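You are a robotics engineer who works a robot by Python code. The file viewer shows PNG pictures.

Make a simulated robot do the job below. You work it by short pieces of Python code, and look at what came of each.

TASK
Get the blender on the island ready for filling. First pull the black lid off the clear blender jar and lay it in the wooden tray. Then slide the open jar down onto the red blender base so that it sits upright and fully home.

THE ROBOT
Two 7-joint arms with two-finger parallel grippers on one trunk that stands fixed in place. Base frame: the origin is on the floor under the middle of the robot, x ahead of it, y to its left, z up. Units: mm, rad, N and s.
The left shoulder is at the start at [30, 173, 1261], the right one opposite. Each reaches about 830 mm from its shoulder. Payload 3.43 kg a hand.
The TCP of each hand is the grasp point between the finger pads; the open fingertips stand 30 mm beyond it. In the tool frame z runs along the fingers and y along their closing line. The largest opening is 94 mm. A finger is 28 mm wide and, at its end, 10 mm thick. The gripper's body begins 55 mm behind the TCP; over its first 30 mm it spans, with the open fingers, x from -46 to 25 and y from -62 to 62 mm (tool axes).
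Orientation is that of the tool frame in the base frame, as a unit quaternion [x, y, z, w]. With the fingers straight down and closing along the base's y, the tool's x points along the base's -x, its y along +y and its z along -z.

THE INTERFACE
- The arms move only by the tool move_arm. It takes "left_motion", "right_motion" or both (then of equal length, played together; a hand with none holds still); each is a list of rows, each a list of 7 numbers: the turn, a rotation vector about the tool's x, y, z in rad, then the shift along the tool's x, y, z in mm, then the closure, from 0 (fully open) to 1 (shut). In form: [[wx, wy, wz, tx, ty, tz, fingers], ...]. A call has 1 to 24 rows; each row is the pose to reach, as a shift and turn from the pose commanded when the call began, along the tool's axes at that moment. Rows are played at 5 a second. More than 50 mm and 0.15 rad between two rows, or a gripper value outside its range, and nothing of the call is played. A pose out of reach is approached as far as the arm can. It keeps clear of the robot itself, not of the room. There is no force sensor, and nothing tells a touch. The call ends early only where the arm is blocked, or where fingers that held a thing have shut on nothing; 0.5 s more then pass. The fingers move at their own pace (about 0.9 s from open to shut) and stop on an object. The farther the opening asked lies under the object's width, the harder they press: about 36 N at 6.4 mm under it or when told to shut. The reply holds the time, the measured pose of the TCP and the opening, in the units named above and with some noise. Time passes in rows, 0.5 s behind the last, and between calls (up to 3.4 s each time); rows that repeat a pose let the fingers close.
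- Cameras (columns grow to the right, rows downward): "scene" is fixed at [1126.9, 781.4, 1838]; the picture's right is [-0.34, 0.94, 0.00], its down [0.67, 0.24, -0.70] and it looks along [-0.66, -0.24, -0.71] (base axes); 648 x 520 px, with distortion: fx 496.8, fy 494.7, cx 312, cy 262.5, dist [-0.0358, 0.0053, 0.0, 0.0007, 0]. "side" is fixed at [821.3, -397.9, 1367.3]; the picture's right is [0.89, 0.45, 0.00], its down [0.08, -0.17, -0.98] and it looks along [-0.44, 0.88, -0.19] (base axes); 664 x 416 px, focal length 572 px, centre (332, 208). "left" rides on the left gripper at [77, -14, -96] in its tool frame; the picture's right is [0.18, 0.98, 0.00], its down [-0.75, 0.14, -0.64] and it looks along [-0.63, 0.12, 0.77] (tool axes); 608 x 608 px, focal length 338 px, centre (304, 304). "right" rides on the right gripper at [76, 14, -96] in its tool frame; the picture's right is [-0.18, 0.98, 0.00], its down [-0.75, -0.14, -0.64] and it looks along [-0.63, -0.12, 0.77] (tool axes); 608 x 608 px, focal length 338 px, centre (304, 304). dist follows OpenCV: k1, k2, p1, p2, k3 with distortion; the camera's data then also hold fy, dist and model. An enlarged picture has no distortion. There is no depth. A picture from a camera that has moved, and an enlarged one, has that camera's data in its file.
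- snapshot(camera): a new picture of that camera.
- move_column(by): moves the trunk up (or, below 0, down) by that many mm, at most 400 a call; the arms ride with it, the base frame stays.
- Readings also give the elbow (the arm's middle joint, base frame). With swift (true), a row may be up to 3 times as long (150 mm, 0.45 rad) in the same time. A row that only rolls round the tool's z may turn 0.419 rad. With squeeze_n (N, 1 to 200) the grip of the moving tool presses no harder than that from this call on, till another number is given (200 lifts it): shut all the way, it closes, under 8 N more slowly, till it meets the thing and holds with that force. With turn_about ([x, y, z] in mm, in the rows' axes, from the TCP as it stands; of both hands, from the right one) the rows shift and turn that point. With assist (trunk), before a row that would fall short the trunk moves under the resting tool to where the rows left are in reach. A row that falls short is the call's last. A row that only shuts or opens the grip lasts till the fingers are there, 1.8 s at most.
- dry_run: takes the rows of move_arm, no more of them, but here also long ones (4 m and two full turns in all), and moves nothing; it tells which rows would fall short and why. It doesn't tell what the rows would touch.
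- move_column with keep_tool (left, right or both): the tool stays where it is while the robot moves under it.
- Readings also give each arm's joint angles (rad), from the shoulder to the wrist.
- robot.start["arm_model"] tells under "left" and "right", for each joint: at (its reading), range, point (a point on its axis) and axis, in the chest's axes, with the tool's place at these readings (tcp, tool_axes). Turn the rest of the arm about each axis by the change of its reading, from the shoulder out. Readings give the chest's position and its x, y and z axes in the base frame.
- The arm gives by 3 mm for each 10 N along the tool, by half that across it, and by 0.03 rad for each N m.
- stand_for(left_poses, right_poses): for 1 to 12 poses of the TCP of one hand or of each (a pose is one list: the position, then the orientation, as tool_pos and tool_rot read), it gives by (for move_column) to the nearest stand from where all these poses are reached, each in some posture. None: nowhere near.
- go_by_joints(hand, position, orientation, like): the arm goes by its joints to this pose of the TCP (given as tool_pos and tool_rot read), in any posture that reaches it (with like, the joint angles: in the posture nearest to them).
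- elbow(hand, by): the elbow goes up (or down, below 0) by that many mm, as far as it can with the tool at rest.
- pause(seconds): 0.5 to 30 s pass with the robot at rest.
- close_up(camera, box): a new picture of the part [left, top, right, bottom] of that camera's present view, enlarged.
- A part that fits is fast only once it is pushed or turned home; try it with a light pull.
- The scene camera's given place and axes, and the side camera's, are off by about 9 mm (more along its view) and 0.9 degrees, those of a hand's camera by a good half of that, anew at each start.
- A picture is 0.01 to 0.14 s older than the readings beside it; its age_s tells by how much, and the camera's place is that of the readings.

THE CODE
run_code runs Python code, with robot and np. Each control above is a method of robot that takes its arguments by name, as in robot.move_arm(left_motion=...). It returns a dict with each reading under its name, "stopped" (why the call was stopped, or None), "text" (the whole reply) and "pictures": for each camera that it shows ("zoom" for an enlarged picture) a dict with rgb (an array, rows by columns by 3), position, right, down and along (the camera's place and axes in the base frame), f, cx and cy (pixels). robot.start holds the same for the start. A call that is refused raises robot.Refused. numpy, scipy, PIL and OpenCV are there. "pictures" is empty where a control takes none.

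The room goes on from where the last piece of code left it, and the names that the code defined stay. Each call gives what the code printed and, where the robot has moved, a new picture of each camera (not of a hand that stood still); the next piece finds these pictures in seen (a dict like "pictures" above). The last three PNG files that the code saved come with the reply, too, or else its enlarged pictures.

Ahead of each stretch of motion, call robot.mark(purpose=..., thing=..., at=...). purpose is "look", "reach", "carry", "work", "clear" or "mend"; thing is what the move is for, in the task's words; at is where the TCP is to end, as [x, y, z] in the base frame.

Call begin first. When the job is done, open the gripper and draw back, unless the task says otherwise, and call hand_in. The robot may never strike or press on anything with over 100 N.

Request:
begin()

```text
The code runs in /workdir/runs/start0.
time_s: 0.0
left_tool_pos: [291.6, 374.3, 1310.8]
left_tool_rot: [0.0, 1.0, 0.0, 0.0]
left_width: 94.0
left_joint angles: [0.192, -0.173, -0.152, 1.913, -0.37, 1.295, -0.26]
left_elbow: [8.8, 287.1, 1565.3]
right_tool_pos: [362.0, 34.5, 1307.6]
right_tool_rot: [0.0, 1.0, 0.0, 0.0]
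right_width: 94.0
right_joint angles: [-0.66, 0.403, 0.056, 1.689, -0.295, 1.297, 0.829]
right_elbow: [155.8, -178.1, 1559.0]
trunk travel left (down, up): [-378.0, 32.0]
chest position: [-0.3, -0.1, 1260.6]
chest axes: [[1.0, 0.0, 0.0], [0.0, 1.0, 0.0], [0.0, 0.0, 1.0]]
at 0 s; pictures: scene, right, left, side
```

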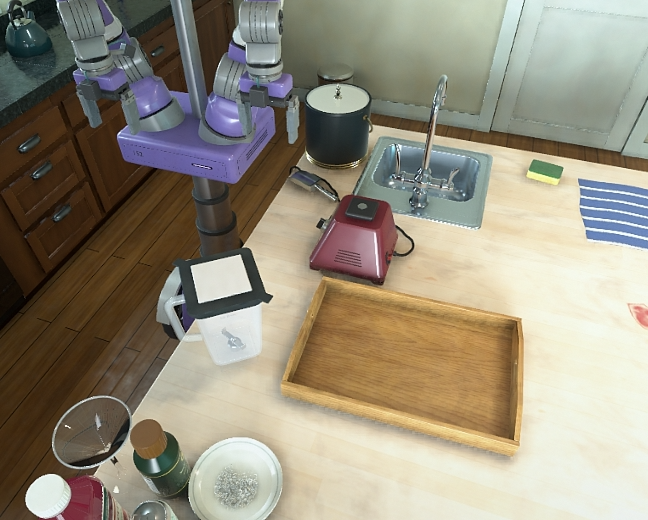

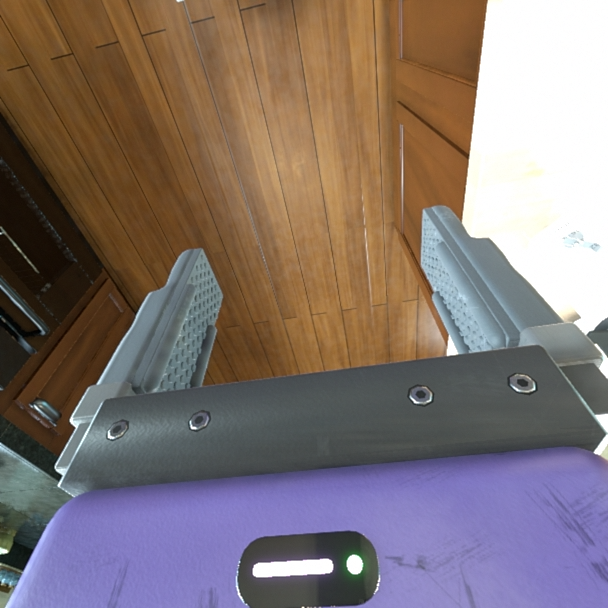

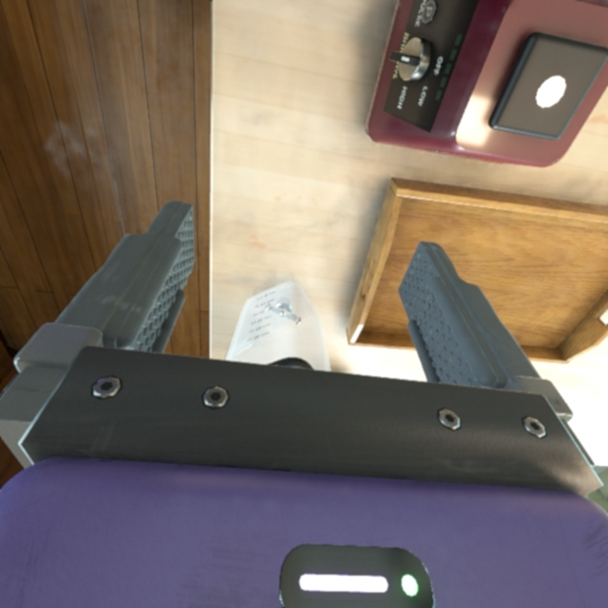

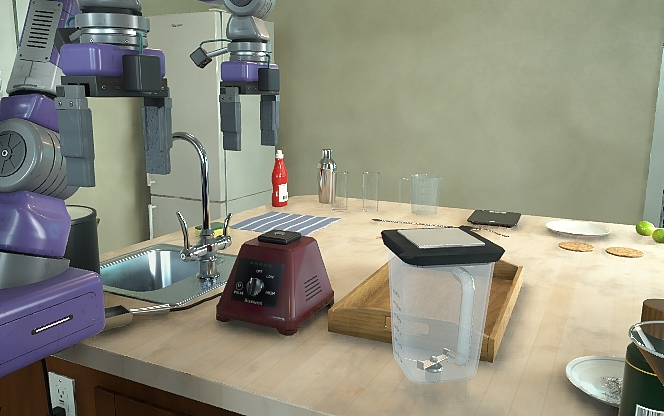

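```python
from PIL import Image
import json
print(robot.start.keys())
print(robot.start['arm_model'])
for k,v in robot.start['pictures'].items():
    print(k,{a:b for a,b in v.items() if a!='rgb'})
Z={}
def zoom(name,cam,box,save=True):
    r=robot.close_up(camera=cam,box=box)
    p=r['pictures']['zoom']; Z[name]=p
    print(name,p['rgb'].shape,{a:b for a,b in p.items() if a!='rgb'})
    if save: Image.fromarray(p['rgb']).save(name+'.png')
    return p
zoom('sc_jar','scene',[150,235,290,375])
zoom('si_jar','side',[355,215,535,395])
zoom('si_base','side',[205,210,345,350])
```

```text
dict_keys(['stopped', 'text', 'time_s', 'left_tool_pos', 'left_tool_rot', 'left_width', 'left_joint angles', 'left_elbow', 'right_tool_pos', 'right_tool_rot', 'right_width', 'right_joint angles', 'right_elbow', 'trunk travel left (down, up)', 'chest position', 'chest axes', 'pictures', 'arm_model'])
{'left': {'at': [0.19146, -0.17209, -0.15184, 1.91288, -0.36931, 1.29521, -0.25988], 'range': [[-2.25147, 2.25147], [-1.46608, 2.05949], [-2.56563, 2.56563], [0.03491, 2.56563], [-2.86234, 2.86234], [-2.00713, 2.00713], [-3.00197, 3.00197]], 'point': [[30.0, 119.2, -148.5], [30.0, 173.4, 0.0], [13.7, 203.2, 90.6], [8.7, 285.7, 303.6], [102.7, 323.9, 309.5], [290.9, 373.9, 254.4], [290.9, 373.9, 184.4]], 'axis': [[0.0, 0.3429, 0.9394], [-0.1903, 0.9222, -0.3366], [0.1682, -0.3072, -0.9367], [-0.3345, 0.876, -0.3474], [-0.93, -0.2471, 0.2722], [-0.2568, 0.9665, 0.0], [0.0, 0.0, 1.0]], 'slides': [False, False, False, False, False, False, False], 'tcp': [290.9, 373.9, 49.4], 'tool_axes': [[-1.0, 0.0001, 0.0], [0.0001, 1.0, 0.0], [0.0, 0.0, -1.0]]}, 'right': {'at': [-0.65921, 0.40317, 0.05637, 1.6893, -0.29548, 1.29695, 0.82973], 'range': [[-2.25147, 2.25147], [-1.46608, 2.05949], [-2.56563, 2.56563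], [0.03491, 2.56563], [-2.86234, 2.86234], [-2.00713, 2.00713], [-3.00197, 3.00197]], 'point': [[30.0, -119.2, -148.5], [30.0, -173.4, 0.0], [60.0, -182.1, 91.5], [154.5, -177.4, 299.5], [230.2, -109.9, 306.4], [361.8, 33.8, 251.7], [361.8, 33.8, 181.7]], 'axis': [[0.0, 0.3429, -0.9394], [-0.6125, 0.7426, 0.2711], [0.3101, -0.0897, 0.9465], [-0.6525, 0.704, 0.2805], [0.65, 0.7102, -0.2705], [-0.7377, 0.6752, 0.0002], [-0.0002, 0.0, -1.0]], 'slides': [False, False, False, False, False, False, False], 'tcp': [361.7, 33.8, 46.7], 'tool_axes': [[-1.0, 0.0001, 0.0002], [0.0001, 1.0, 0.0], [-0.0002, 0.0, -1.0]]}}
scene {'position': array([1126.9,  781.4, 1838. ]), 'right': array([-0.3432,  0.9393,  0.    ]), 'down': array([ 0.667 ,  0.2437, -0.7041]), 'along': array([-0.6613, -0.2416, -0.7101]), 'f': 496.8, 'cx': 312.0, 'cy': 262.5, 'fy': 494.7, 'dist': array([-0.0358,  0.0053,  0.    ,  0.0007,  0.    ]), 'model': 'radial', 'age_s': 0.101}
right {'position': array([ 285.6,   47.3, 1402.7]), 'right': array([ 1.849e-01,  9.828e-01, -6.000e-04]), 'down': array([ 0.7543, -0.1415,  0.6411]), 'along': array([ 0.63  , -0.1189, -0.7674]), 'f': 338.1, 'cx': 304.0, 'cy': 304.0, 'age_s': 0.023}
left {'position': array([ 214.6,  359.7, 1405.7]), 'right': array([-1.848e-01,  9.827e-01, -4.000e-04]), 'down': array([0.7531, 0.1419, 0.6425]), 'along': array([ 0.6314,  0.1184, -0.7663]), 'f': 338.1, 'cx': 304.0, 'cy': 304.0, 'age_s': 0.048}
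side {'position': array([ 821.3, -397.9, 1367.3]), 'right': array([0.8942, 0.4477, 0.    ]), 'down': array([ 0.0847, -0.1692, -0.9819]), 'along': array([-0.4396,  0.878 , -0.1893]), 'f': 571.5, 'cx': 332.0, 'cy': 208.0, 'age_s': 0.052}
sc_jar (520, 648, 3) {'position': array([1126.9,  781.4, 1838. ]), 'right': array([-0.3432,  0.9393,  0.    ]), 'down': array([ 0.667 ,  0.2437, -0.7041]), 'along': array([-0.6613, -0.2416, -0.7101]), 'f': 1826.4, 'cx': 664.0, 'cy': 101.8, 'age_s': 0.101}
si_jar (416, 664, 3) {'position': array([ 821.3, -397.9, 1367.3]), 'right': array([0.8942, 0.4477, 0.    ]), 'down': array([ 0.0847, -0.1692, -0.9819]), 'along': array([-0.4396,  0.878 , -0.1893]), 'f': 1320.7, 'cx': 70.8, 'cy': -16.2, 'age_s': 0.052}
si_base (416, 664, 3) {'position': array([ 821.3, -397.9, 1367.3]), 'right': array([0.8942, 0.4477, 0.    ]), 'down': array([ 0.0847, -0.1692, -0.9819]), 'along': array([-0.4396,  0.878 , -0.1893]), 'f': 1698.1, 'cx': 501.4, 'cy': -5.9, 'age_s': 0.052}
at 0 s; pictures: sc_jar.png, si_jar.png, si_base.png
```

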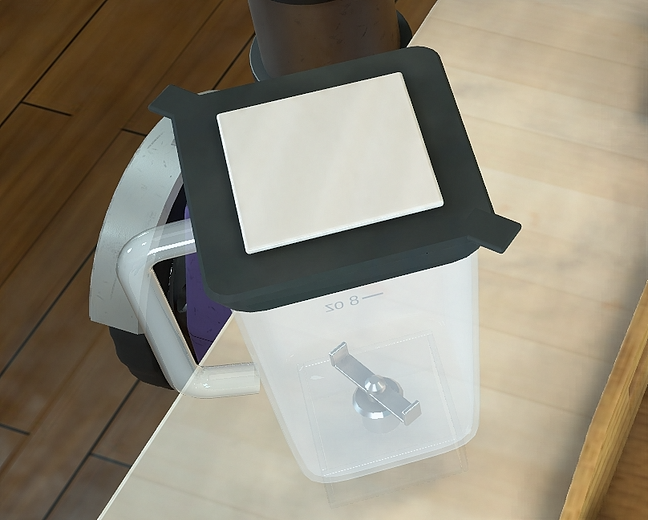

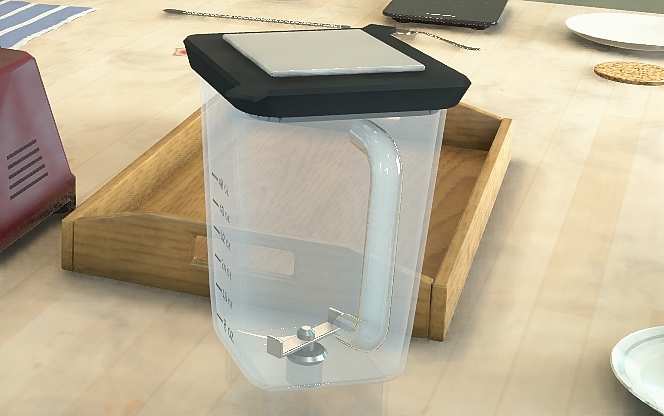

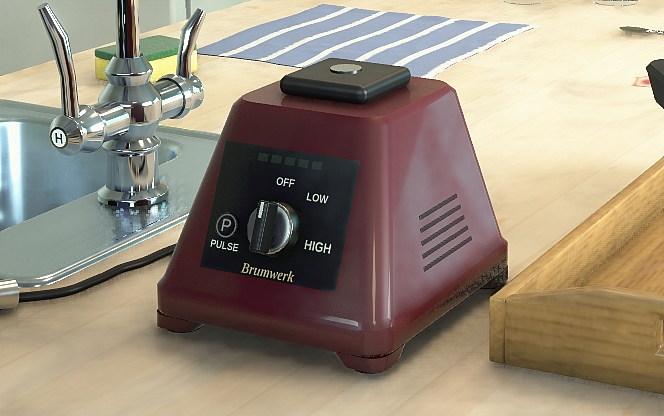

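```python
zoom('sc_base','scene',[295,180,425,290])
zoom('si_jar2','side',[370,310,510,416])
zoom('si_lid','side',[372,212,516,302])
```

```text
sc_base (520, 648, 3) {'position': array([1126.9,  781.4, 1838. ]), 'right': array([-0.3432,  0.9393,  0.    ]), 'down': array([ 0.667 ,  0.2437, -0.7041]), 'along': array([-0.6613, -0.2416, -0.7101]), 'f': 2333.0, 'cx': 98.1, 'cy': 389.8, 'age_s': 0.101}
si_jar2 (416, 664, 3) {'position': array([ 821.3, -397.9, 1367.3]), 'right': array([0.8942, 0.4477, 0.    ]), 'down': array([ 0.0847, -0.1692, -0.9819]), 'along': array([-0.4396,  0.878 , -0.1893]), 'f': 2242.8, 'cx': -91.8, 'cy': -400.3, 'age_s': 0.052}
si_lid (416, 664, 3) {'position': array([ 821.3, -397.9, 1367.3]), 'right': array([0.8942, 0.4477, 0.    ]), 'down': array([ 0.0847, -0.1692, -0.9819]), 'along': array([-0.4396,  0.878 , -0.1893]), 'f': 2635.1, 'cx': -184.4, 'cy': -17.9, 'age_s': 0.052}
at 0 s; pictures: sc_base.png, si_jar2.png, si_lid.png
```

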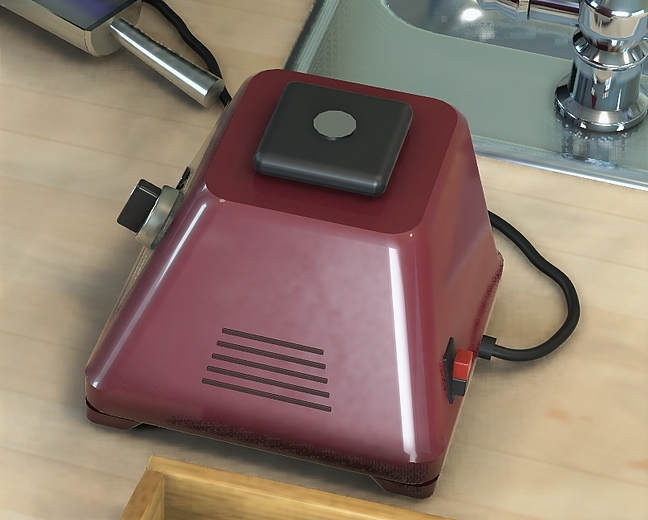

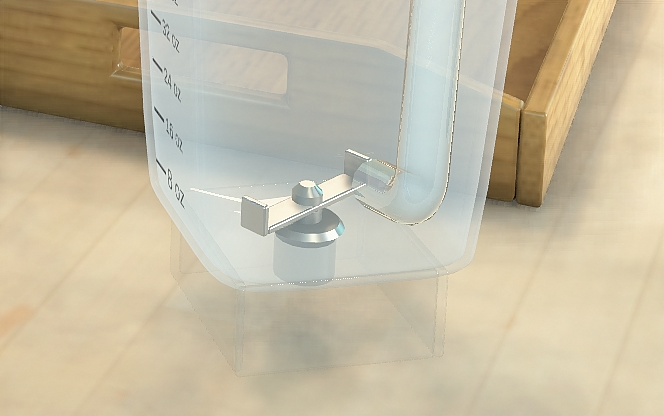

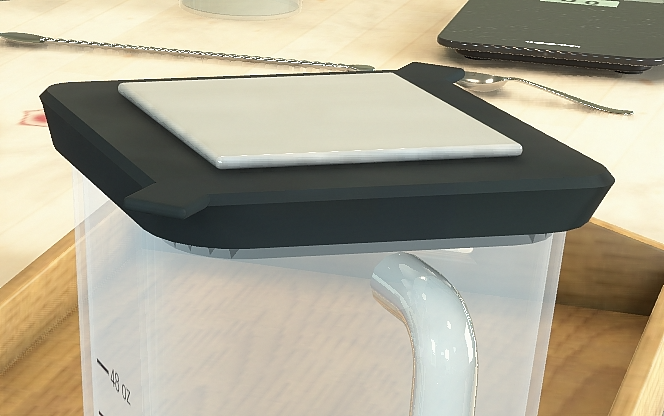

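```python
zoom('l_base','left',[400,0,608,208])
zoom('l_jar','left',[205,245,345,385])
zoom('sc_tray','scene',[265,260,540,470])
```

```text
l_base (608, 608, 3) {'position': array([ 214.6,  359.7, 1405.7]), 'right': array([-1.848e-01,  9.827e-01, -4.000e-04]), 'down': array([0.7531, 0.1419, 0.6425]), 'along': array([ 0.6314,  0.1184, -0.7663]), 'f': 988.3, 'cx': -280.6, 'cy': 888.6, 'age_s': 0.048}
l_jar (608, 608, 3) {'position': array([ 214.6,  359.7, 1405.7]), 'right': array([-1.848e-01,  9.827e-01, -4.000e-04]), 'down': array([0.7531, 0.1419, 0.6425]), 'along': array([ 0.6314,  0.1184, -0.7663]), 'f': 1468.3, 'cx': 429.9, 'cy': 256.2, 'age_s': 0.048}
sc_tray (520, 648, 3) {'position': array([1126.9,  781.4, 1838. ]), 'right': array([-0.3432,  0.9393,  0.    ]), 'down': array([ 0.667 ,  0.2437, -0.7041]), 'along': array([-0.6613, -0.2416, -0.7101]), 'f': 1157.2, 'cx': 110.3, 'cy': 16.9, 'age_s': 0.101}
at 0 s; pictures: l_base.png, l_jar.png, sc_tray.png
```

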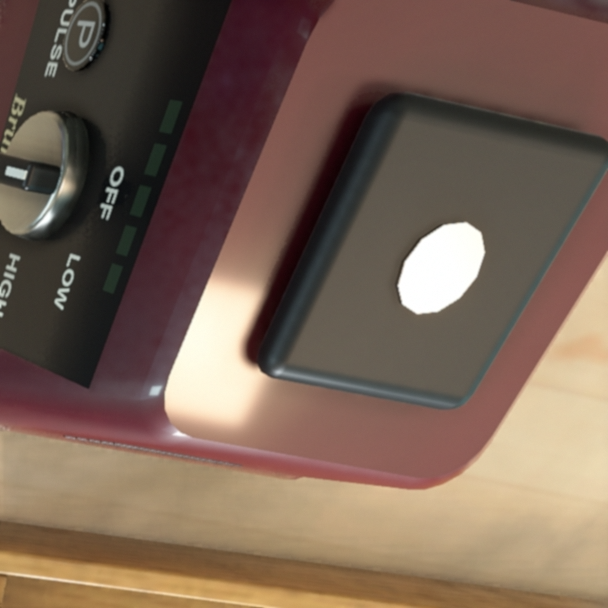

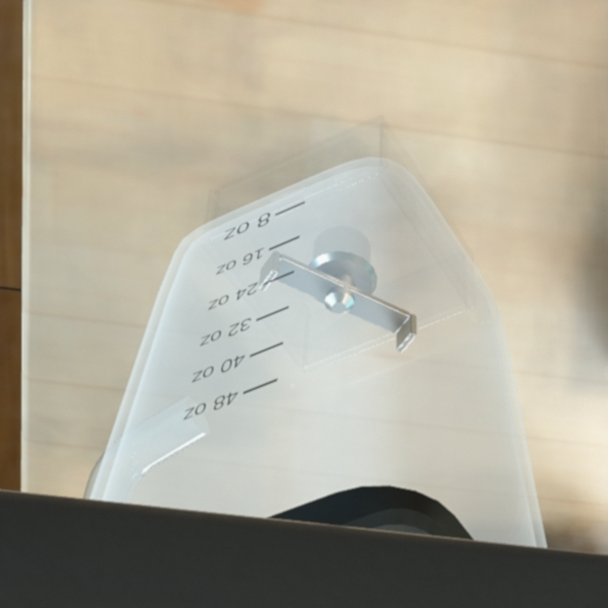

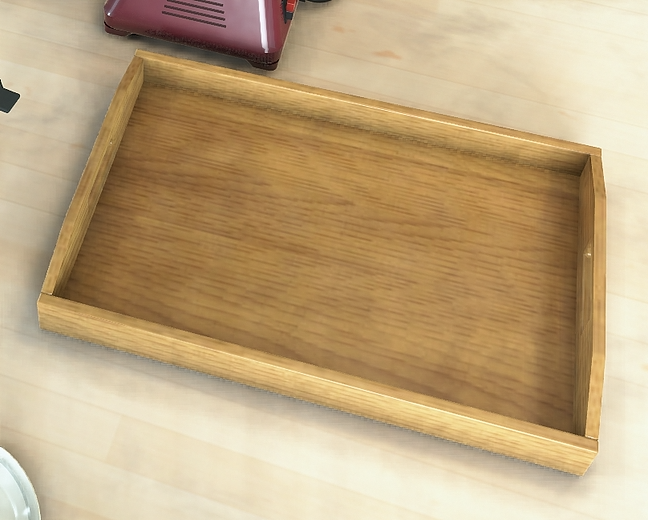

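```python
import cv2
from scipy.spatial.transform import Rotation as Rot
from scipy.optimize import least_squares
np.set_printoptions(precision=3,suppress=True,linewidth=160)
for k,v in robot.start['pictures'].items(): Z[k+'0']=v
def normpt(p,uv):
    if 'dist' in p:
        K=np.array([[p['f'],0,p['cx']],[0,p['fy'],p['cy']],[0,0,1]])
        return cv2.undistortPoints(np.array([[uv]],float),K,np.array(p['dist']))[0,0]
    return np.array([(uv[0]-p['cx'])/p['f'],(uv[1]-p['cy'])/p['f']])
def ray(p,uv):
    x,y=normpt(p,uv)
    d=p['along']+x*p['right']+y*p['down']
    return np.array(p['position']),d/np.linalg.norm(d)
def tri_r(rs):
    A=np.zeros((3,3));b=np.zeros(3)
    for o,d in rs:
        M=np.eye(3)-np.outer(d,d);A+=M;b+=M@o
    X=np.linalg.solve(A,b)
    return X,[round(float(np.linalg.norm(np.cross(X-o,d))),1) for o,d in rs]
def tri(obs): return tri_r([ray(Z[n],uv) for n,uv in obs])
OBS={
'wA':[('sc_jar',(218,114)),('si_lid',(218,157))],
'wB':[('sc_jar',(401,72)),('si_lid',(119,83))],
'wC':[('sc_jar',(443,203)),('si_lid',(393,71))],
'wD':[('sc_jar',(247,250)),('si_lid',(522,145))],
't1a':[('sc_jar',(149,107)),('si_lid',(185,209))],
't1b':[('sc_jar',(168,85)),('si_lid',(124,199))],
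't2a':[('sc_jar',(521,223)),('si_lid',(412,62))],
't2b':[('sc_jar',(503,250)),('si_lid',(464,69))],
'coup':[('sc_base',(335,123)),('si_base',(346,67)),('l_base',(441,268))],
'nut':[('sc_jar',(375,383)),('si_jar2',(307,184)),('l_jar',(339,302))],
'trayA':[('sc_tray',(137,50)),('si_jar',(62,219)),('left0',(392,178))],
'trayB':[('sc_tray',(39,302)),('si_jar',(447,287))],
'trayC':[('sc_tray',(597,451)),('si_jar',(512,119))],
'skA':[('si_jar2',(238,376)),('l_jar',(215,191))],
'skB':[('si_jar2',(172,274)),('l_jar',(381,118))],
'skD':[('si_jar2',(443,356)),('sc_jar',(329,506))],
}
for k,o in OBS.items(): print(k,*tri(o))
zoom('sc_hands','scene',[60,40,320,160])
zoom('si_hands','side',[40,60,300,200])
zoom('sc_foot','scene',[195,305,275,375])
```

```text
wA [ 587.254  339.828 1166.065] [0.8, 0.8]
wB [ 527.995  415.355 1167.011] [0.6, 0.6]
wC [ 604.733  475.266 1167.071] [0.1, 0.1]
wD [ 663.914  399.211 1165.699] [0.3, 0.3]
t1a [ 590.659  299.83  1160.522] [0.8, 0.8]
t1b [ 572.419  300.388 1160.646] [1.3, 1.3]
t2a [ 600.961  514.737 1162.474] [0.7, 0.7]
t2b [ 619.667  513.283 1162.184] [0.8, 0.8]
coup [ 217.938  569.17  1093.879] [7.4, 3.6, 9.3]
nut [595.502 402.334 976.036] [7.1, 1.5, 7.3]
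trayA [350.118 516.409 964.962] [10.2, 8.3, 15.2]
trayB [658.312 544.668 963.849] [1.9, 1.9]
trayC [635.279 999.427 968.303] [3.7, 3.7]
skA [589.812 340.052 927.084] [1.1, 1.1]
skB [541.351 401.081 927.877] [0.7, 0.7]
skD [650.278 400.    920.179] [1.0, 1.0]
sc_hands (520, 648, 3) {'position': array([1126.9,  781.4, 1838. ]), 'right': array([-0.343,  0.939,  0.   ]), 'down': array([ 0.667,  0.244, -0.704]), 'along': array([-0.661, -0.242, -0.71 ]), 'f': 1217.6, 'cx': 628.3, 'cy': 664.5, 'age_s': 0.101}
si_hands (416, 664, 3) {'position': array([ 821.3, -397.9, 1367.3]), 'right': array([0.894, 0.448, 0.   ]), 'down': array([ 0.085, -0.169, -0.982]), 'along': array([-0.44 ,  0.878, -0.189]), 'f': 1459.5, 'cx': 745.7, 'cy': 407.2, 'age_s': 0.052}
sc_foot (520, 648, 3) {'position': array([1126.9,  781.4, 1838. ]), 'right': array([-0.343,  0.939,  0.   ]), 'down': array([ 0.667,  0.244, -0.704]), 'along': array([-0.661, -0.242, -0.71 ]), 'f': 3648.5, 'cx': 891.1, 'cy': -313.8, 'age_s': 0.101}
at 0 s; pictures: sc_hands.png, si_hands.png, sc_foot.png
```

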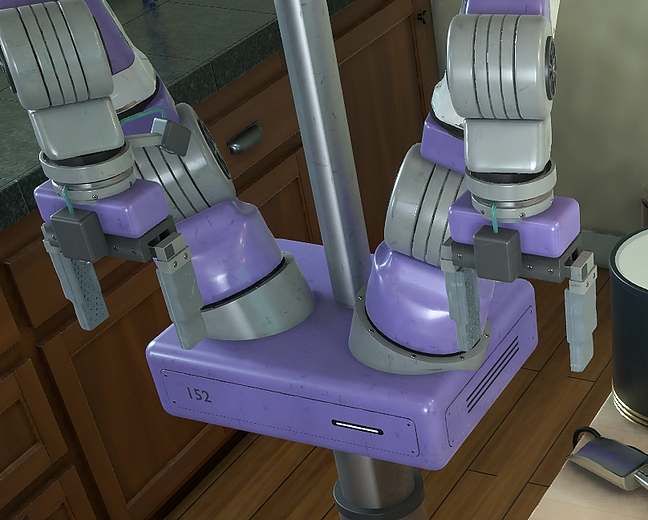

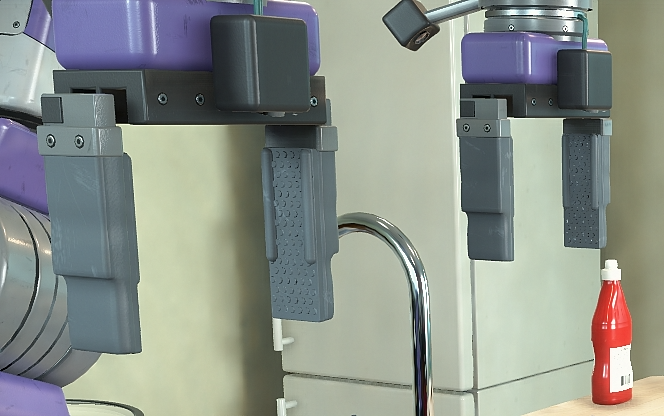

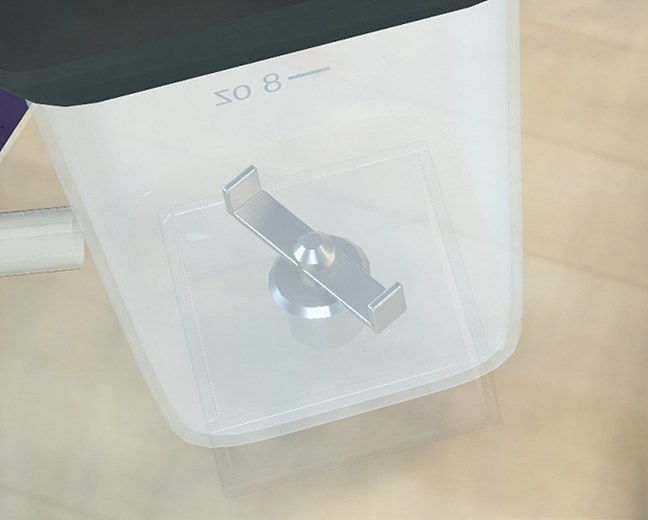

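```python
def proj(p,X):
    d=np.asarray(X,float)-p['position']
    x,y,z=d@p['right'],d@p['down'],d@p['along']
    x=x/z;y=y/z
    if 'dist' in p:
        k1,k2,p1,p2,k3=p['dist'];r2=x*x+y*y;s=1+k1*r2+k2*r2**2+k3*r2**3
        x,y=x*s+2*p1*x*y+p2*(r2+2*x*x),y*s+p1*(r2+2*y*y)+2*p2*x*y
        return np.stack([p['f']*x+p['cx'],p['fy']*y+p['cy']],-1)
    return np.stack([p['f']*x+p['cx'],p['f']*y+p['cy']],-1)
zoom('sc_R','scene',[65,65,165,145])
zoom('sc_L','scene',[220,72,320,152])
zoom('si_L','side',[195,90,305,160])
for nm,t in (('R',[362,34.5,1307.6]),('L',[291.6,374.3,1310.8])):
    for s in (-1,1):
        X=np.array(t)+[0,s*52,-30]
        print(nm,s,[ (n,proj(Z[n],X)) for n in ('sc_R','sc_L','si_hands','si_L')])
```

```text
sc_R (520, 648, 3) {'position': array([1126.9,  781.4, 1838. ]), 'right': array([-0.343,  0.939,  0.   ]), 'down': array([ 0.667,  0.244, -0.704]), 'along': array([-0.661, -0.242, -0.71 ]), 'f': 3125.2, 'cx': 1577.8, 'cy': 1266.1, 'age_s': 0.101}
sc_L (520, 648, 3) {'position': array([1126.9,  781.4, 1838. ]), 'right': array([-0.343,  0.939,  0.   ]), 'down': array([ 0.667,  0.244, -0.704]), 'along': array([-0.661, -0.242, -0.71 ]), 'f': 3170.9, 'cx': 594.1, 'cy': 1229.2, 'age_s': 0.101}
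si_L (416, 664, 3) {'position': array([ 821.3, -397.9, 1367.3]), 'right': array([0.894, 0.448, 0.   ]), 'down': array([ 0.085, -0.169, -0.982]), 'along': array([-0.44 ,  0.878, -0.189]), 'f': 3396.2, 'cx': 819.3, 'cy': 701.3, 'age_s': 0.052}
R -1 [('sc_R', array([187.585, 381.916])), ('sc_L', array([-816.444,  332.087])), ('si_hands', array([111.086, 367.101])), ('si_L', array([-657.422,  607.992]))]
R 1 [('sc_R', array([439.868, 435.097])), ('sc_L', array([-560.472,  386.045])), ('si_hands', array([306.53 , 332.917])), ('si_L', array([-202.632,  528.447]))]
L -1 [('sc_R', array([1151.186,  449.502])), ('sc_L', array([161.247, 400.661])), ('si_hands', array([495.337, 271.792])), ('si_L', array([236.715, 386.211]))]
L 1 [('sc_R', array([1436.116,  506.27 ])), ('sc_L', array([450.344, 458.259])), ('si_hands', array([588.685, 258.103])), ('si_L', array([453.933, 354.356]))]
at 0 s; pictures: sc_R.png, sc_L.png, si_L.png
```

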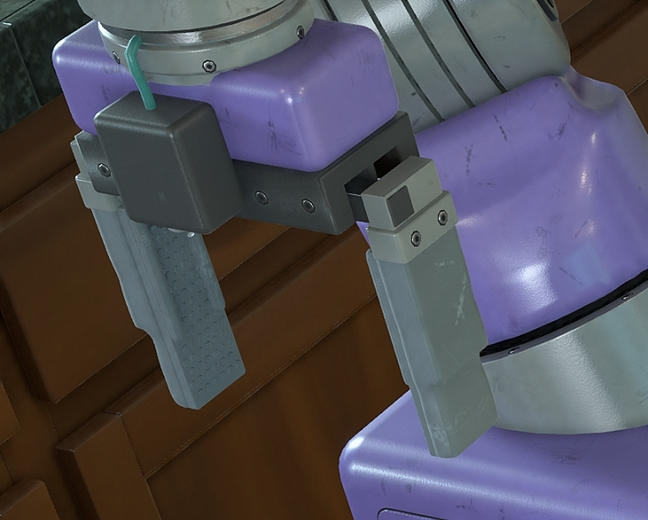

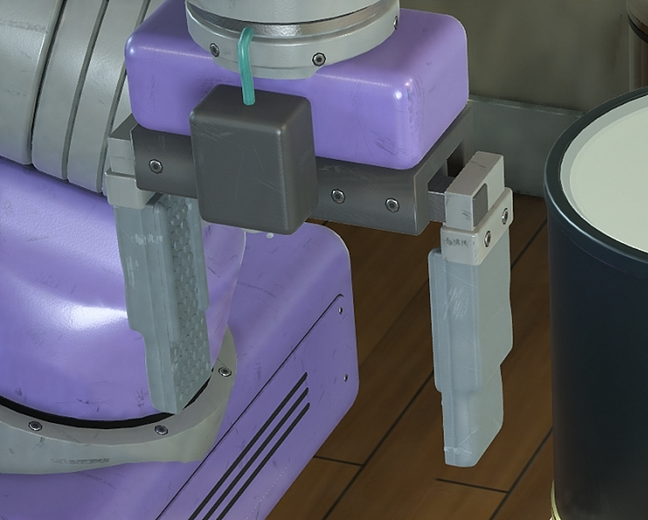

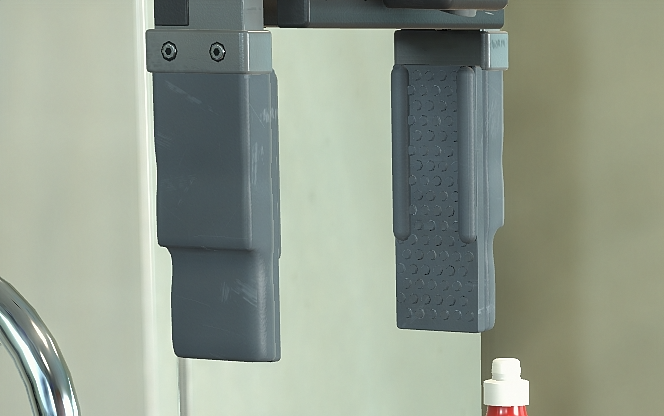

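```python
zoom('sc_t2','scene',[225,262,305,326])
zoom('sc_h','scene',[145,275,235,350])
zoom('si_h','side',[420,255,510,375])
```

```text
sc_t2 (520, 648, 3) {'position': array([1126.9,  781.4, 1838. ]), 'right': array([-0.343,  0.939,  0.   ]), 'down': array([ 0.667,  0.244, -0.704]), 'along': array([-0.661, -0.242, -0.71 ]), 'f': 4010.9, 'cx': 704.2, 'cy': 4.0, 'age_s': 0.101}
sc_h (520, 648, 3) {'position': array([1126.9,  781.4, 1838. ]), 'right': array([-0.343,  0.939,  0.   ]), 'down': array([ 0.667,  0.244, -0.704]), 'along': array([-0.661, -0.242, -0.71 ]), 'f': 3406.3, 'cx': 1163.9, 'cy': -86.0, 'age_s': 0.101}
si_h (416, 664, 3) {'position': array([ 821.3, -397.9, 1367.3]), 'right': array([0.894, 0.448, 0.   ]), 'down': array([ 0.085, -0.169, -0.982]), 'along': array([-0.44 ,  0.878, -0.189]), 'f': 1981.1, 'cx': -129.1, 'cy': -162.9, 'age_s': 0.052}
at 0 s; pictures: sc_t2.png, sc_h.png, si_h.png
```

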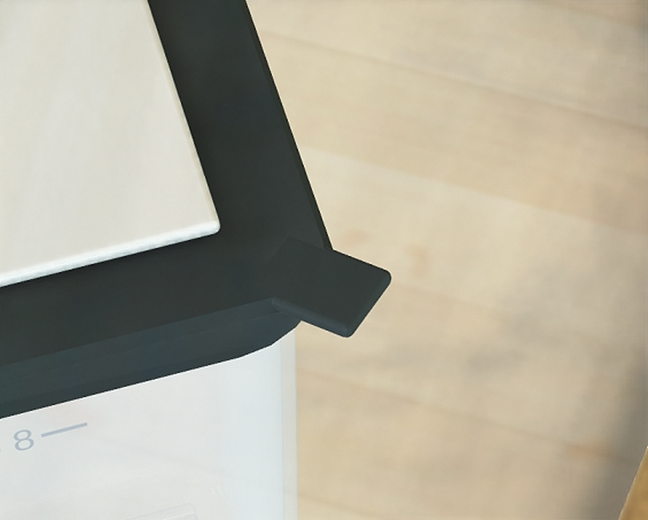

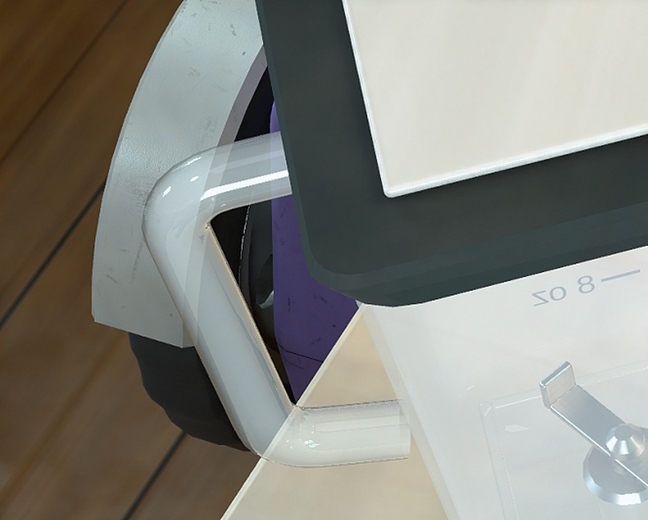

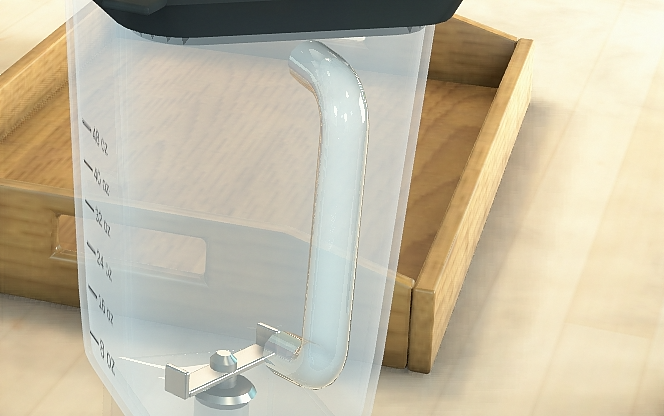

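```python
zoom('si_t1','side',[380,232,460,282])
zoom('si_boss','side',[235,215,325,271])
zoom('sc_boss','scene',[325,183,400,243])
```

```text
si_t1 (416, 664, 3) {'position': array([ 821.3, -397.9, 1367.3]), 'right': array([0.894, 0.448, 0.   ]), 'down': array([ 0.085, -0.169, -0.982]), 'along': array([-0.44 ,  0.878, -0.189]), 'f': 4743.2, 'cx': -398.4, 'cy': -198.7, 'age_s': 0.052}
si_boss (416, 664, 3) {'position': array([ 821.3, -397.9, 1367.3]), 'right': array([0.894, 0.448, 0.   ]), 'down': array([ 0.085, -0.169, -0.982]), 'along': array([-0.44 ,  0.878, -0.189]), 'f': 4216.2, 'cx': 715.6, 'cy': -50.2, 'age_s': 0.052}
sc_boss (520, 648, 3) {'position': array([1126.9,  781.4, 1838. ]), 'right': array([-0.343,  0.939,  0.   ]), 'down': array([ 0.667,  0.244, -0.704]), 'along': array([-0.661, -0.242, -0.71 ]), 'f': 4277.2, 'cx': -111.3, 'cy': 688.4, 'age_s': 0.101}
at 0 s; pictures: si_t1.png, si_boss.png, sc_boss.png
```

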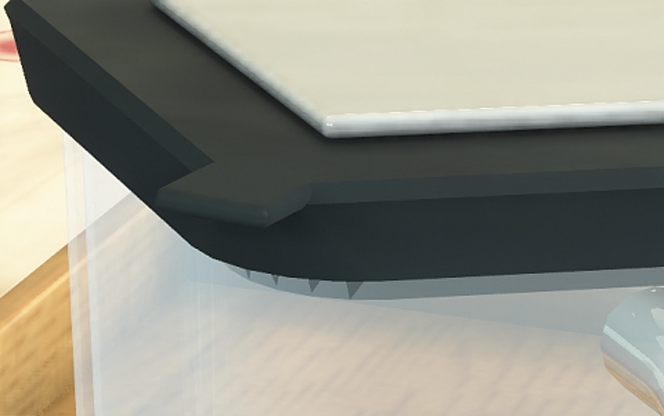

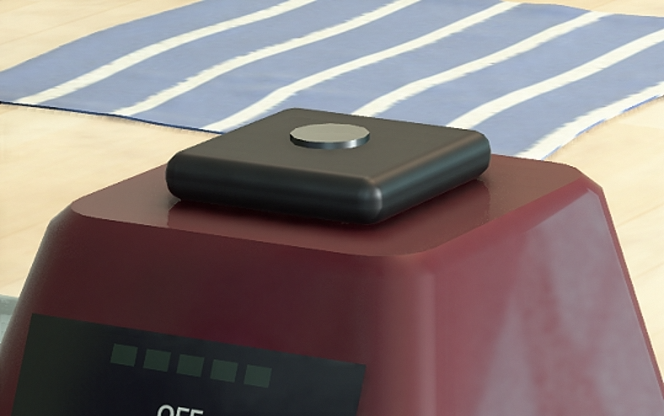

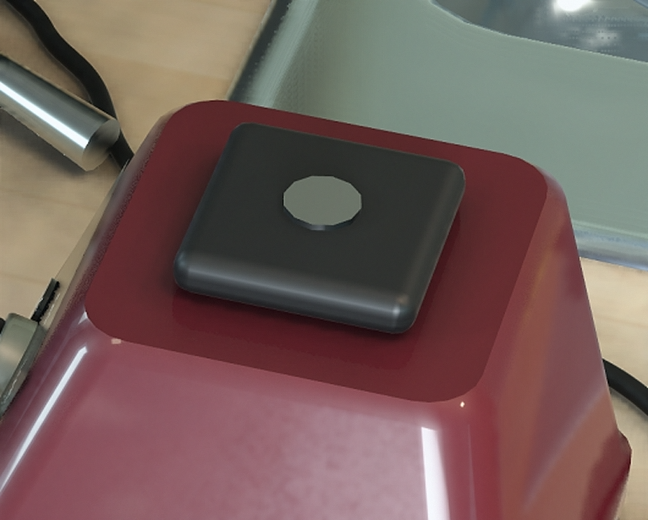

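```python
zoom('l_f1','left',[130,180,240,290])
zoom('l_f2','left',[380,220,490,330])
zoom('l_tray','left',[330,160,608,380])
```

```text
l_f1 (608, 608, 3) {'position': array([ 214.6,  359.7, 1405.7]), 'right': array([-0.185,  0.983, -0.   ]), 'down': array([0.753, 0.142, 0.642]), 'along': array([ 0.631,  0.118, -0.766]), 'f': 1868.7, 'cx': 961.7, 'cy': 685.4, 'age_s': 0.048}
l_f2 (608, 608, 3) {'position': array([ 214.6,  359.7, 1405.7]), 'right': array([-0.185,  0.983, -0.   ]), 'down': array([0.753, 0.142, 0.642]), 'along': array([ 0.631,  0.118, -0.766]), 'f': 1868.7, 'cx': -420.1, 'cy': 464.3, 'age_s': 0.048}
l_tray (608, 608, 3) {'position': array([ 214.6,  359.7, 1405.7]), 'right': array([-0.185,  0.983, -0.   ]), 'down': array([0.753, 0.142, 0.642]), 'along': array([ 0.631,  0.118, -0.766]), 'f': 739.4, 'cx': -56.9, 'cy': 378.4, 'age_s': 0.048}
at 0 s; pictures: l_f1.png, l_f2.png, l_tray.png
```

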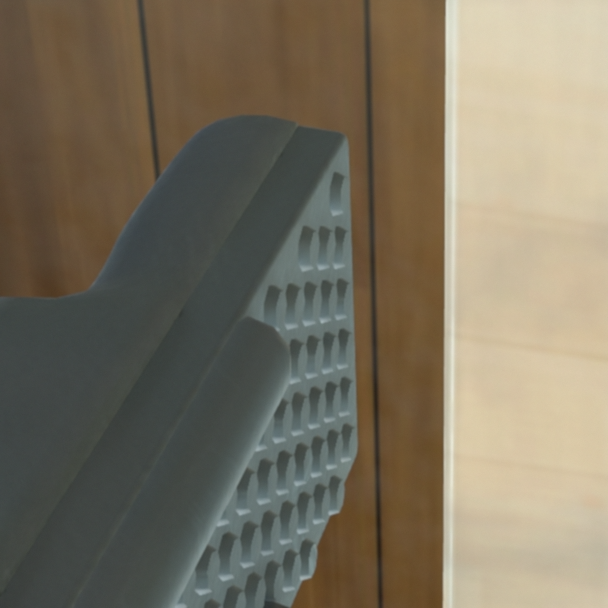

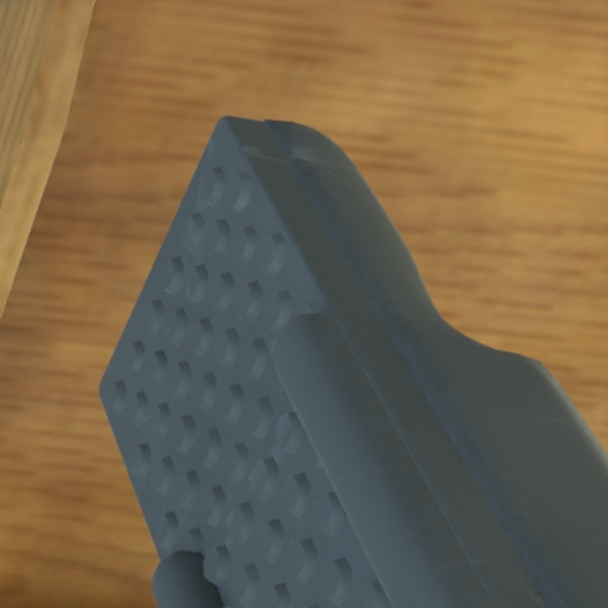

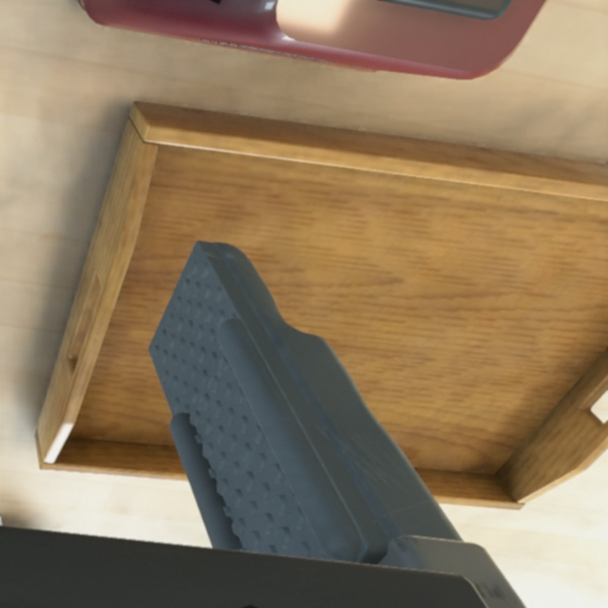

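```python
def camof(n):
    return {'sc':'scene','si':'side','l_':'left','le':'left','r_':'right','ri':'right'}[n[:2]]
def corr(p,c):
    # c: rotvec(3) , shift(3) in camera axes
    M=np.stack([p['right'],p['down'],p['along']],1)
    U,_,Vt=np.linalg.svd(M);M=U@Vt
    M2=M@Rot.from_rotvec(c[:3]).as_matrix()
    q=dict(p);q['position']=p['position']+M@c[3:6];q['right'],q['down'],q['along']=M2.T
    return q
OBS={
'wA':[('sc_jar',(217,113)),('si_t1',(326,119))],
'wB':[('sc_jar',(401,72)),('si_lid',(118,83))],
'wC':[('sc_t2',(220,226)),('si_lid',(393,70))],
'wD':[('sc_h',(386,193)),('si_lid',(522,145))],
't1a':[('sc_jar',(148,107)),('si_t1',(268,207))],
't1b':[('sc_jar',(168,85)),('si_t1',(156,193))],
't2a':[('sc_t2',(392,272)),('si_lid',(412,62))],
't2b':[('sc_t2',(351,330)),('si_lid',(465,69))],
'coup':[('sc_boss',(322.5,200)),('si_boss',(330,133)),('l_base',(442,268))],
'nut':[('sc_foot',(313,241)),('si_jar2',(307,183)),('l_jar',(339,303))],
'trayA':[('sc_tray',(137,49)),('si_base',(490,297)),('l_tray',(135,102))],
'trayB':[('sc_tray',(38,302)),('si_h',(435,289)),('l_tray',(42,468))],
'trayC':[('sc_tray',(598,451)),('si_h',(533,39)),('l_tray',(522,509))],
'trayBb':[('sc_tray',(39,328)),('si_h',(430,374))],
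'skA':[('si_jar2',(238,376)),('l_jar',(215,191))],
'skB':[('si_jar2',(172,274)),('l_jar',(381,118))],
'skD':[('si_jar2',(443,356)),('sc_foot',(226,499))],
'oz8':[('sc_foot',(330,68)),('si_jar2',(156,160)),('l_jar',(305,202))],
}
TR=np.array([361.8,34.1,1307.4]);TL=np.array([291.2,374.1,1310.4])
KN=[('sc_R',(221.5,390),TR+[0,-47,-30]),('sc_R',(473,439),TR+[0,56,-29]),
('sc_L',(195,393),TL+[0,-47,-30]),('sc_L',(488,446),TL+[0,56,-29]),
('si_hands',(101,351),TR+[0,-56,-30]),('si_hands',(298,320),TR+[0,47,-30]),
('si_L',(221,359.5),TL+[0,-56,-30]),('si_L',(438,330),TL+[0,47,-30]),
('l_f1',(348,130),TL+[-14,-47,-30]),('l_f1',(358,455),TL+[14,-47,-30]),
('l_f2',(222,112),TL+[-14,47,-30]),('l_f2',(98,388),TL+[14,47,-30])]
cams=['scene','side','left'];names=list(OBS)
def unpack(x): return {c:x[6*i:6*i+6] for i,c in enumerate(cams)},{n:x[18+3*i:21+3*i] for i,n in enumerate(names)}
F0={'scene':496.,'side':572.,'left':338.,'right':338.}
def res(x):
    C,P=unpack(x);r=[]
    for c in cams:
        s=1 if c in('scene','side') else .55
        r+=list(C[c][:3]/(0.011*s))+list(C[c][3:]/(np.array([6,6,10])*s))
    for n in names:
        for im,uv in OBS[n]:
            p=corr(Z[im],C[camof(im)]); r+=list((proj(p,P[n])-uv)/p['f']*F0[camof(im)]/0.4)
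    for im,uv,X in KN:
        p=corr(Z[im],C[camof(im)]); r+=list((proj(p,X)-uv)/p['f']*np.linalg.norm(X-p['position'])/1.0)
    zs=np.array([P[k][2] for k in('wA','wB','wC','wD')]); r+=list((zs-zs.mean())/0.2)
    zs=np.array([P[k][2] for k in('t1a','t1b','t2a','t2b')]); r+=list((zs-zs.mean())/0.2)
    zs=np.array([P[k][2] for k in('trayA','trayB','trayC')]); r+=list((zs-zs.mean())/0.3)
    zs=np.array([P[k][2] for k in('skA','skB','skD','trayBb')]); r+=list((zs-zs.mean())/0.5)
    cw=np.mean([P[k] for k in('wA','wB','wC','wD')],0); r+=list((cw-P['nut'])[:2]/0.5)
    return np.array(r)
x0=np.concatenate([np.zeros(18)]+[tri(OBS[n])[0] for n in names])
s=least_squares(res,x0,loss='soft_l1',x_scale='jac')
C,P=unpack(s.x);print(s.cost,len(s.fun),np.sort(np.abs(s.fun))[-6:])
cov=np.linalg.inv(s.jac.T@s.jac);sd=np.sqrt(np.diag(cov))
for c in cams:print(c,np.degrees(C[c][:3]),C[c][3:])
for i,n in enumerate(names):print(n,P[n],sd[18+3*i:21+3*i])
C['right']=np.zeros(6)
def cam(n): return corr(Z[n],C[camof(n)])
def onz(n,uv,z):
    o,d=ray(cam(n),uv);return o+d*(z-o[2])/d[2]
def onplane(n,uv,p0,nr):
    o,d=ray(cam(n),uv);return o+d*((p0-o)@nr)/(d@nr)
def tric(obs): return tri_r([ray(cam(n),uv) for n,uv in obs])
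```

```text
52.113494727132945 143 [ 1.861  2.649  2.796  3.373  9.113 22.559]
scene [-0.163 -0.233  0.906] [-7.845  2.289 -0.581]
side [-0.37   0.176 -0.455] [-0.871  0.946 -1.587]
left [0.133 0.134 0.918] [-1.184  2.321 -1.082]
wA [ 592.741  327.962 1164.325] [1.128 1.209 0.94 ]
wB [ 533.657  404.714 1164.301] [1.081 1.197 0.934]
wC [ 610.292  464.286 1164.345] [1.211 1.399 0.955]
wD [ 669.402  387.395 1164.287] [1.236 1.41  0.959]
t1a [ 596.464  288.493 1159.593] [1.092 1.21  0.932]
t1b [ 577.859  289.25  1159.513] [1.069 1.164 0.925]
t2a [ 607.044  504.123 1159.524] [1.236 1.462 0.943]
t2b [ 625.91   502.222 1159.536] [1.27  1.496 0.946]
coup [ 223.046  567.799 1088.692] [1.124 1.204 1.197]
nut [601.27  395.902 974.97 ] [1.173 1.131 1.346]
trayA [359.368 512.753 964.442] [3.353 4.242 1.638]
trayB [666.813 531.284 964.498] [1.516 1.491 1.592]
trayC [646.133 986.447 964.551] [2.132 2.67  1.644]
trayBb [667.692 529.601 921.019] [1.561 1.613 1.505]
skA [594.24  340.314 920.716] [1.506 1.373 1.482]
skB [545.973 402.65  920.772] [1.694 1.328 1.483]
skD [658.927 388.284 920.865] [1.446 1.4   1.466]
oz8 [546.662 375.676 981.723] [1.215 1.072 1.287]
at 0 s; pictures: none, as the robot has not moved
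```

```python
OBS['trayA'][2]=('l_tray',(150,125))
s=least_squares(res,s.x,loss='soft_l1',x_scale='jac')
C,P=unpack(s.x);print(s.cost,len(s.fun),np.sort(np.abs(s.fun))[-6:]);C['right']=np.zeros(6)
for c in cams:print(c,np.degrees(C[c][:3]),C[c][3:])
for i,n in enumerate(names):print(n,P[n])
J=np.mean([P[k] for k in('wA','wB','wC','wD')],0)
ang=lambda v:np.degrees(np.arctan2(v[1],v[0]))
print('J',J,ang(P['wD']-P['wA']),ang(P['wC']-P['wB']),ang(P['wB']-P['wA'])-90,ang(P['wC']-P['wD'])-90,ang(P['t2a']+P['t2b']-P['t1a']-P['t1b'])-45)
def az(a): a=np.radians(a);return np.array([np.cos(a),np.sin(a),0])
jy=37.6;hd=az(jy-90);td=az(jy)
for nm,uv in dict(out_top=(144,225),in_top=(210,222),out_bot=(245,447),in_bot=(295,405),wall_bot=(406,430),topbar_u=(278,132),topbar_l=(288,195),botbar_u=(350,404),botbar_l=(350,464),out_mid=(195,350),in_mid=(255,320)).items():
    X=onplane('sc_h',uv,J,td);print(nm,X,'r',(X-J)@hd)
for uv in [(343,125),(335,240),(325,355)]:
    X=onplane('si_h',uv,J+hd*102,hd);print(uv,X,(X-J)@td)
print('tab2',[ (np.array([(onz('sc_t2',uv,1159.5)-J)@az(jy+45),(onz('sc_t2',uv,1159.5)-J)@az(jy-45)])) for uv in [(392,272),(351,330),(331,250),(273,298),(288,236)]])
print('lid edge',[ (np.array([(onz('sc_jar',uv,1156)-J)@td,(onz('sc_jar',uv,1156)-J)@hd])) for uv in [(300,69),(466,130),(187,190),(432,48),(215,292)]])
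t1=J+az(jy+225)*107
for uv in [(215,199),(215,219)]: print('tab th',onplane('si_t1',uv,t1,az(jy+45)))
for uv,r in [((500,172),66),((500,195),69),((500,274),64),((500,293),57)]: print('lid side',onplane('si_t1',uv,J+hd*r,hd))
print('table edge',onz('left0',(210,20),921),onz('left0',(209,340),921),onz('scene0',(304,153),921),onz('scene0',(135,415),921))
print('trayD',onz('sc_tray',(602,149),964.5))
print('tray floor',tric([('sc_tray',(573,432)),('l_tray',(497,473))]))
for uv in [(143,87),(578,177)]: print('fl',[onz('sc_tray',uv,z) for z in (921,926,931)])
for uv in [(145,58),(589,155)]: print('top in',onz('sc_tray',uv,964.5))
print('fl',[onz('l_tray',(497,473),z) for z in (921,926,931)],onz('sc_tray',(585,436),964.5))
print('short rim',onplane('si_h',(130,190),P['trayB'],az(93)))
B=P['coup']
for z in (1071,1073,1075):print(z,onz('sc_boss',(130,342),z),onz('sc_boss',(420,399),z),onz('si_boss',(440,247),z),onz('si_boss',(575,185),z),onz('l_base',(200,439),z),onz('l_base',(400,474),z))
```

```text
15.128589537799567 143 [1.166 1.435 1.461 1.533 1.659 2.514]
scene [-0.241 -0.143  0.904] [-9.197  1.067 -2.336]
side [-0.37   0.217 -0.51 ] [-1.134  0.792 -1.997]
left [0.086 0.137 0.871] [-1.34   2.233 -1.747]
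wA [ 593.184  328.006 1164.644]
wB [ 534.094  404.859 1164.618]
wC [ 610.788  464.386 1164.672]
wD [ 669.899  387.387 1164.619]
t1a [ 596.876  288.507 1159.898]
t1b [ 578.263  289.278 1159.814]
t2a [ 607.529  504.252 1159.841]
t2b [ 626.408  502.328 1159.854]
coup [ 222.804  568.104 1088.264]
nut [601.82  396.015 975.124]
trayA [360.455 517.366 964.664]
trayB [667.534 531.593 964.685]
trayC [646.806 987.608 964.685]
trayBb [668.456 530.061 921.232]
skA [594.892 340.223 920.944]
skB [546.606 402.599 920.992]
skD [659.62  388.629 921.054]
oz8 [547.203 375.748 981.835]
J [ 601.991  396.159 1164.638] 37.74150426358647 37.81728523389227 37.555185154254374 37.51288136594627 37.192034781244175
out_top [ 671.831  305.472 1120.982] r 114.46294389946158
in_top [ 661.627  318.722 1115.733] r 97.739308503019
out_bot [ 668.241  310.133 1015.694] r 108.57974561879892
in_bot [ 657.712  323.805 1028.908] r 91.32324432706554
wall_bot [ 640.401  346.284 1004.035] r 62.9515446368096
topbar_u [ 646.826  337.941 1144.458] r 73.48097382631109
topbar_l [ 648.238  336.107 1118.842] r 75.79562965458688
botbar_u [ 648.549  335.704 1022.877] r 76.30510606255424
botbar_l [651.673 331.647 994.921] r 81.42545399307383
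out_mid [ 670.806  306.802 1064.392] r 112.78359893477663
in_mid [ 659.677  321.254 1070.708] r 94.54336617490155
(343, 125) [ 665.601  316.404 1116.178] 1.7345963050559998
(335, 240) [ 665.202  316.097 1070.155] 1.2315343468667461
(325, 355) [ 664.138  315.278 1023.09 ] -0.11110911753591012
tab2 [array([107.752,  -8.724]), array([108.08 ,   9.866]), array([92.201, -8.286]), array([87.845,  9.582]), array([81.373, -7.587])]
lid edge [array([-76.825,   1.614]), array([ -4.118, -72.017]), array([-8.725, 71.02 ]), array([-69.843, -69.154]), array([61.441, 67.167])]
tab th [ 587.672  290.121 1159.772]
tab th [ 587.797  290.104 1156.516]
lid side [ 622.672  328.783 1159.288]
lid side [ 623.675  325.768 1156.328]
lid side [ 622.777  331.388 1141.427]
lid side [ 620.922  338.794 1135.908]
table edge [231.376 261.699 921.   ] [742.785 259.54  921.   ] [-188.283  264.442  921.   ] [807.635 267.983 921.   ]
trayD [341.058 974.731 964.5  ]
tray floor (array([627.127, 970.082, 940.01 ]), [4.9, 4.9])
fl [array([371.885, 527.774, 921.   ]), array([376.027, 529.113, 926.   ]), array([380.169, 530.452, 931.   ])]
fl [array([344.902, 964.67 , 921.   ]), array([349.191, 963.629, 926.   ]), array([353.48 , 962.588, 931.   ])]
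top in [369.988 528.966 964.5  ]
top in [352.411 963.613 964.5  ]
fl [array([644.47 , 988.216, 921.   ]), array([640.069, 981.757, 926.   ]), array([635.669, 975.298, 931.   ])] [637.408 977.625 964.5  ]
short rim [513.89  523.541 990.798]
1071 [ 277.712  529.977 1071.   ] [ 275.067  610.77  1071.   ] [ 277.661  533.607 1071.   ] [ 277.907  608.299 1071.   ] [ 279.682  531.953 1071.   ] [ 278.426  603.011 1071.   ]
1073 [ 279.938  530.612 1073.   ] [ 277.3    611.194 1073.   ] [ 281.335  527.295 1073.   ] [ 281.579  601.481 1073.   ] [ 279.301  530.925 1073.   ] [ 278.052  601.562 1073.   ]
1075 [ 282.163  531.246 1075.   ] [ 279.532  611.618 1075.   ] [ 285.009  520.982 1075.   ] [ 285.252  594.664 1075.   ] [ 278.92   529.897 1075.   ] [ 277.679  600.113 1075.   ]
at 0 s; pictures: none, as the robot has not moved
```

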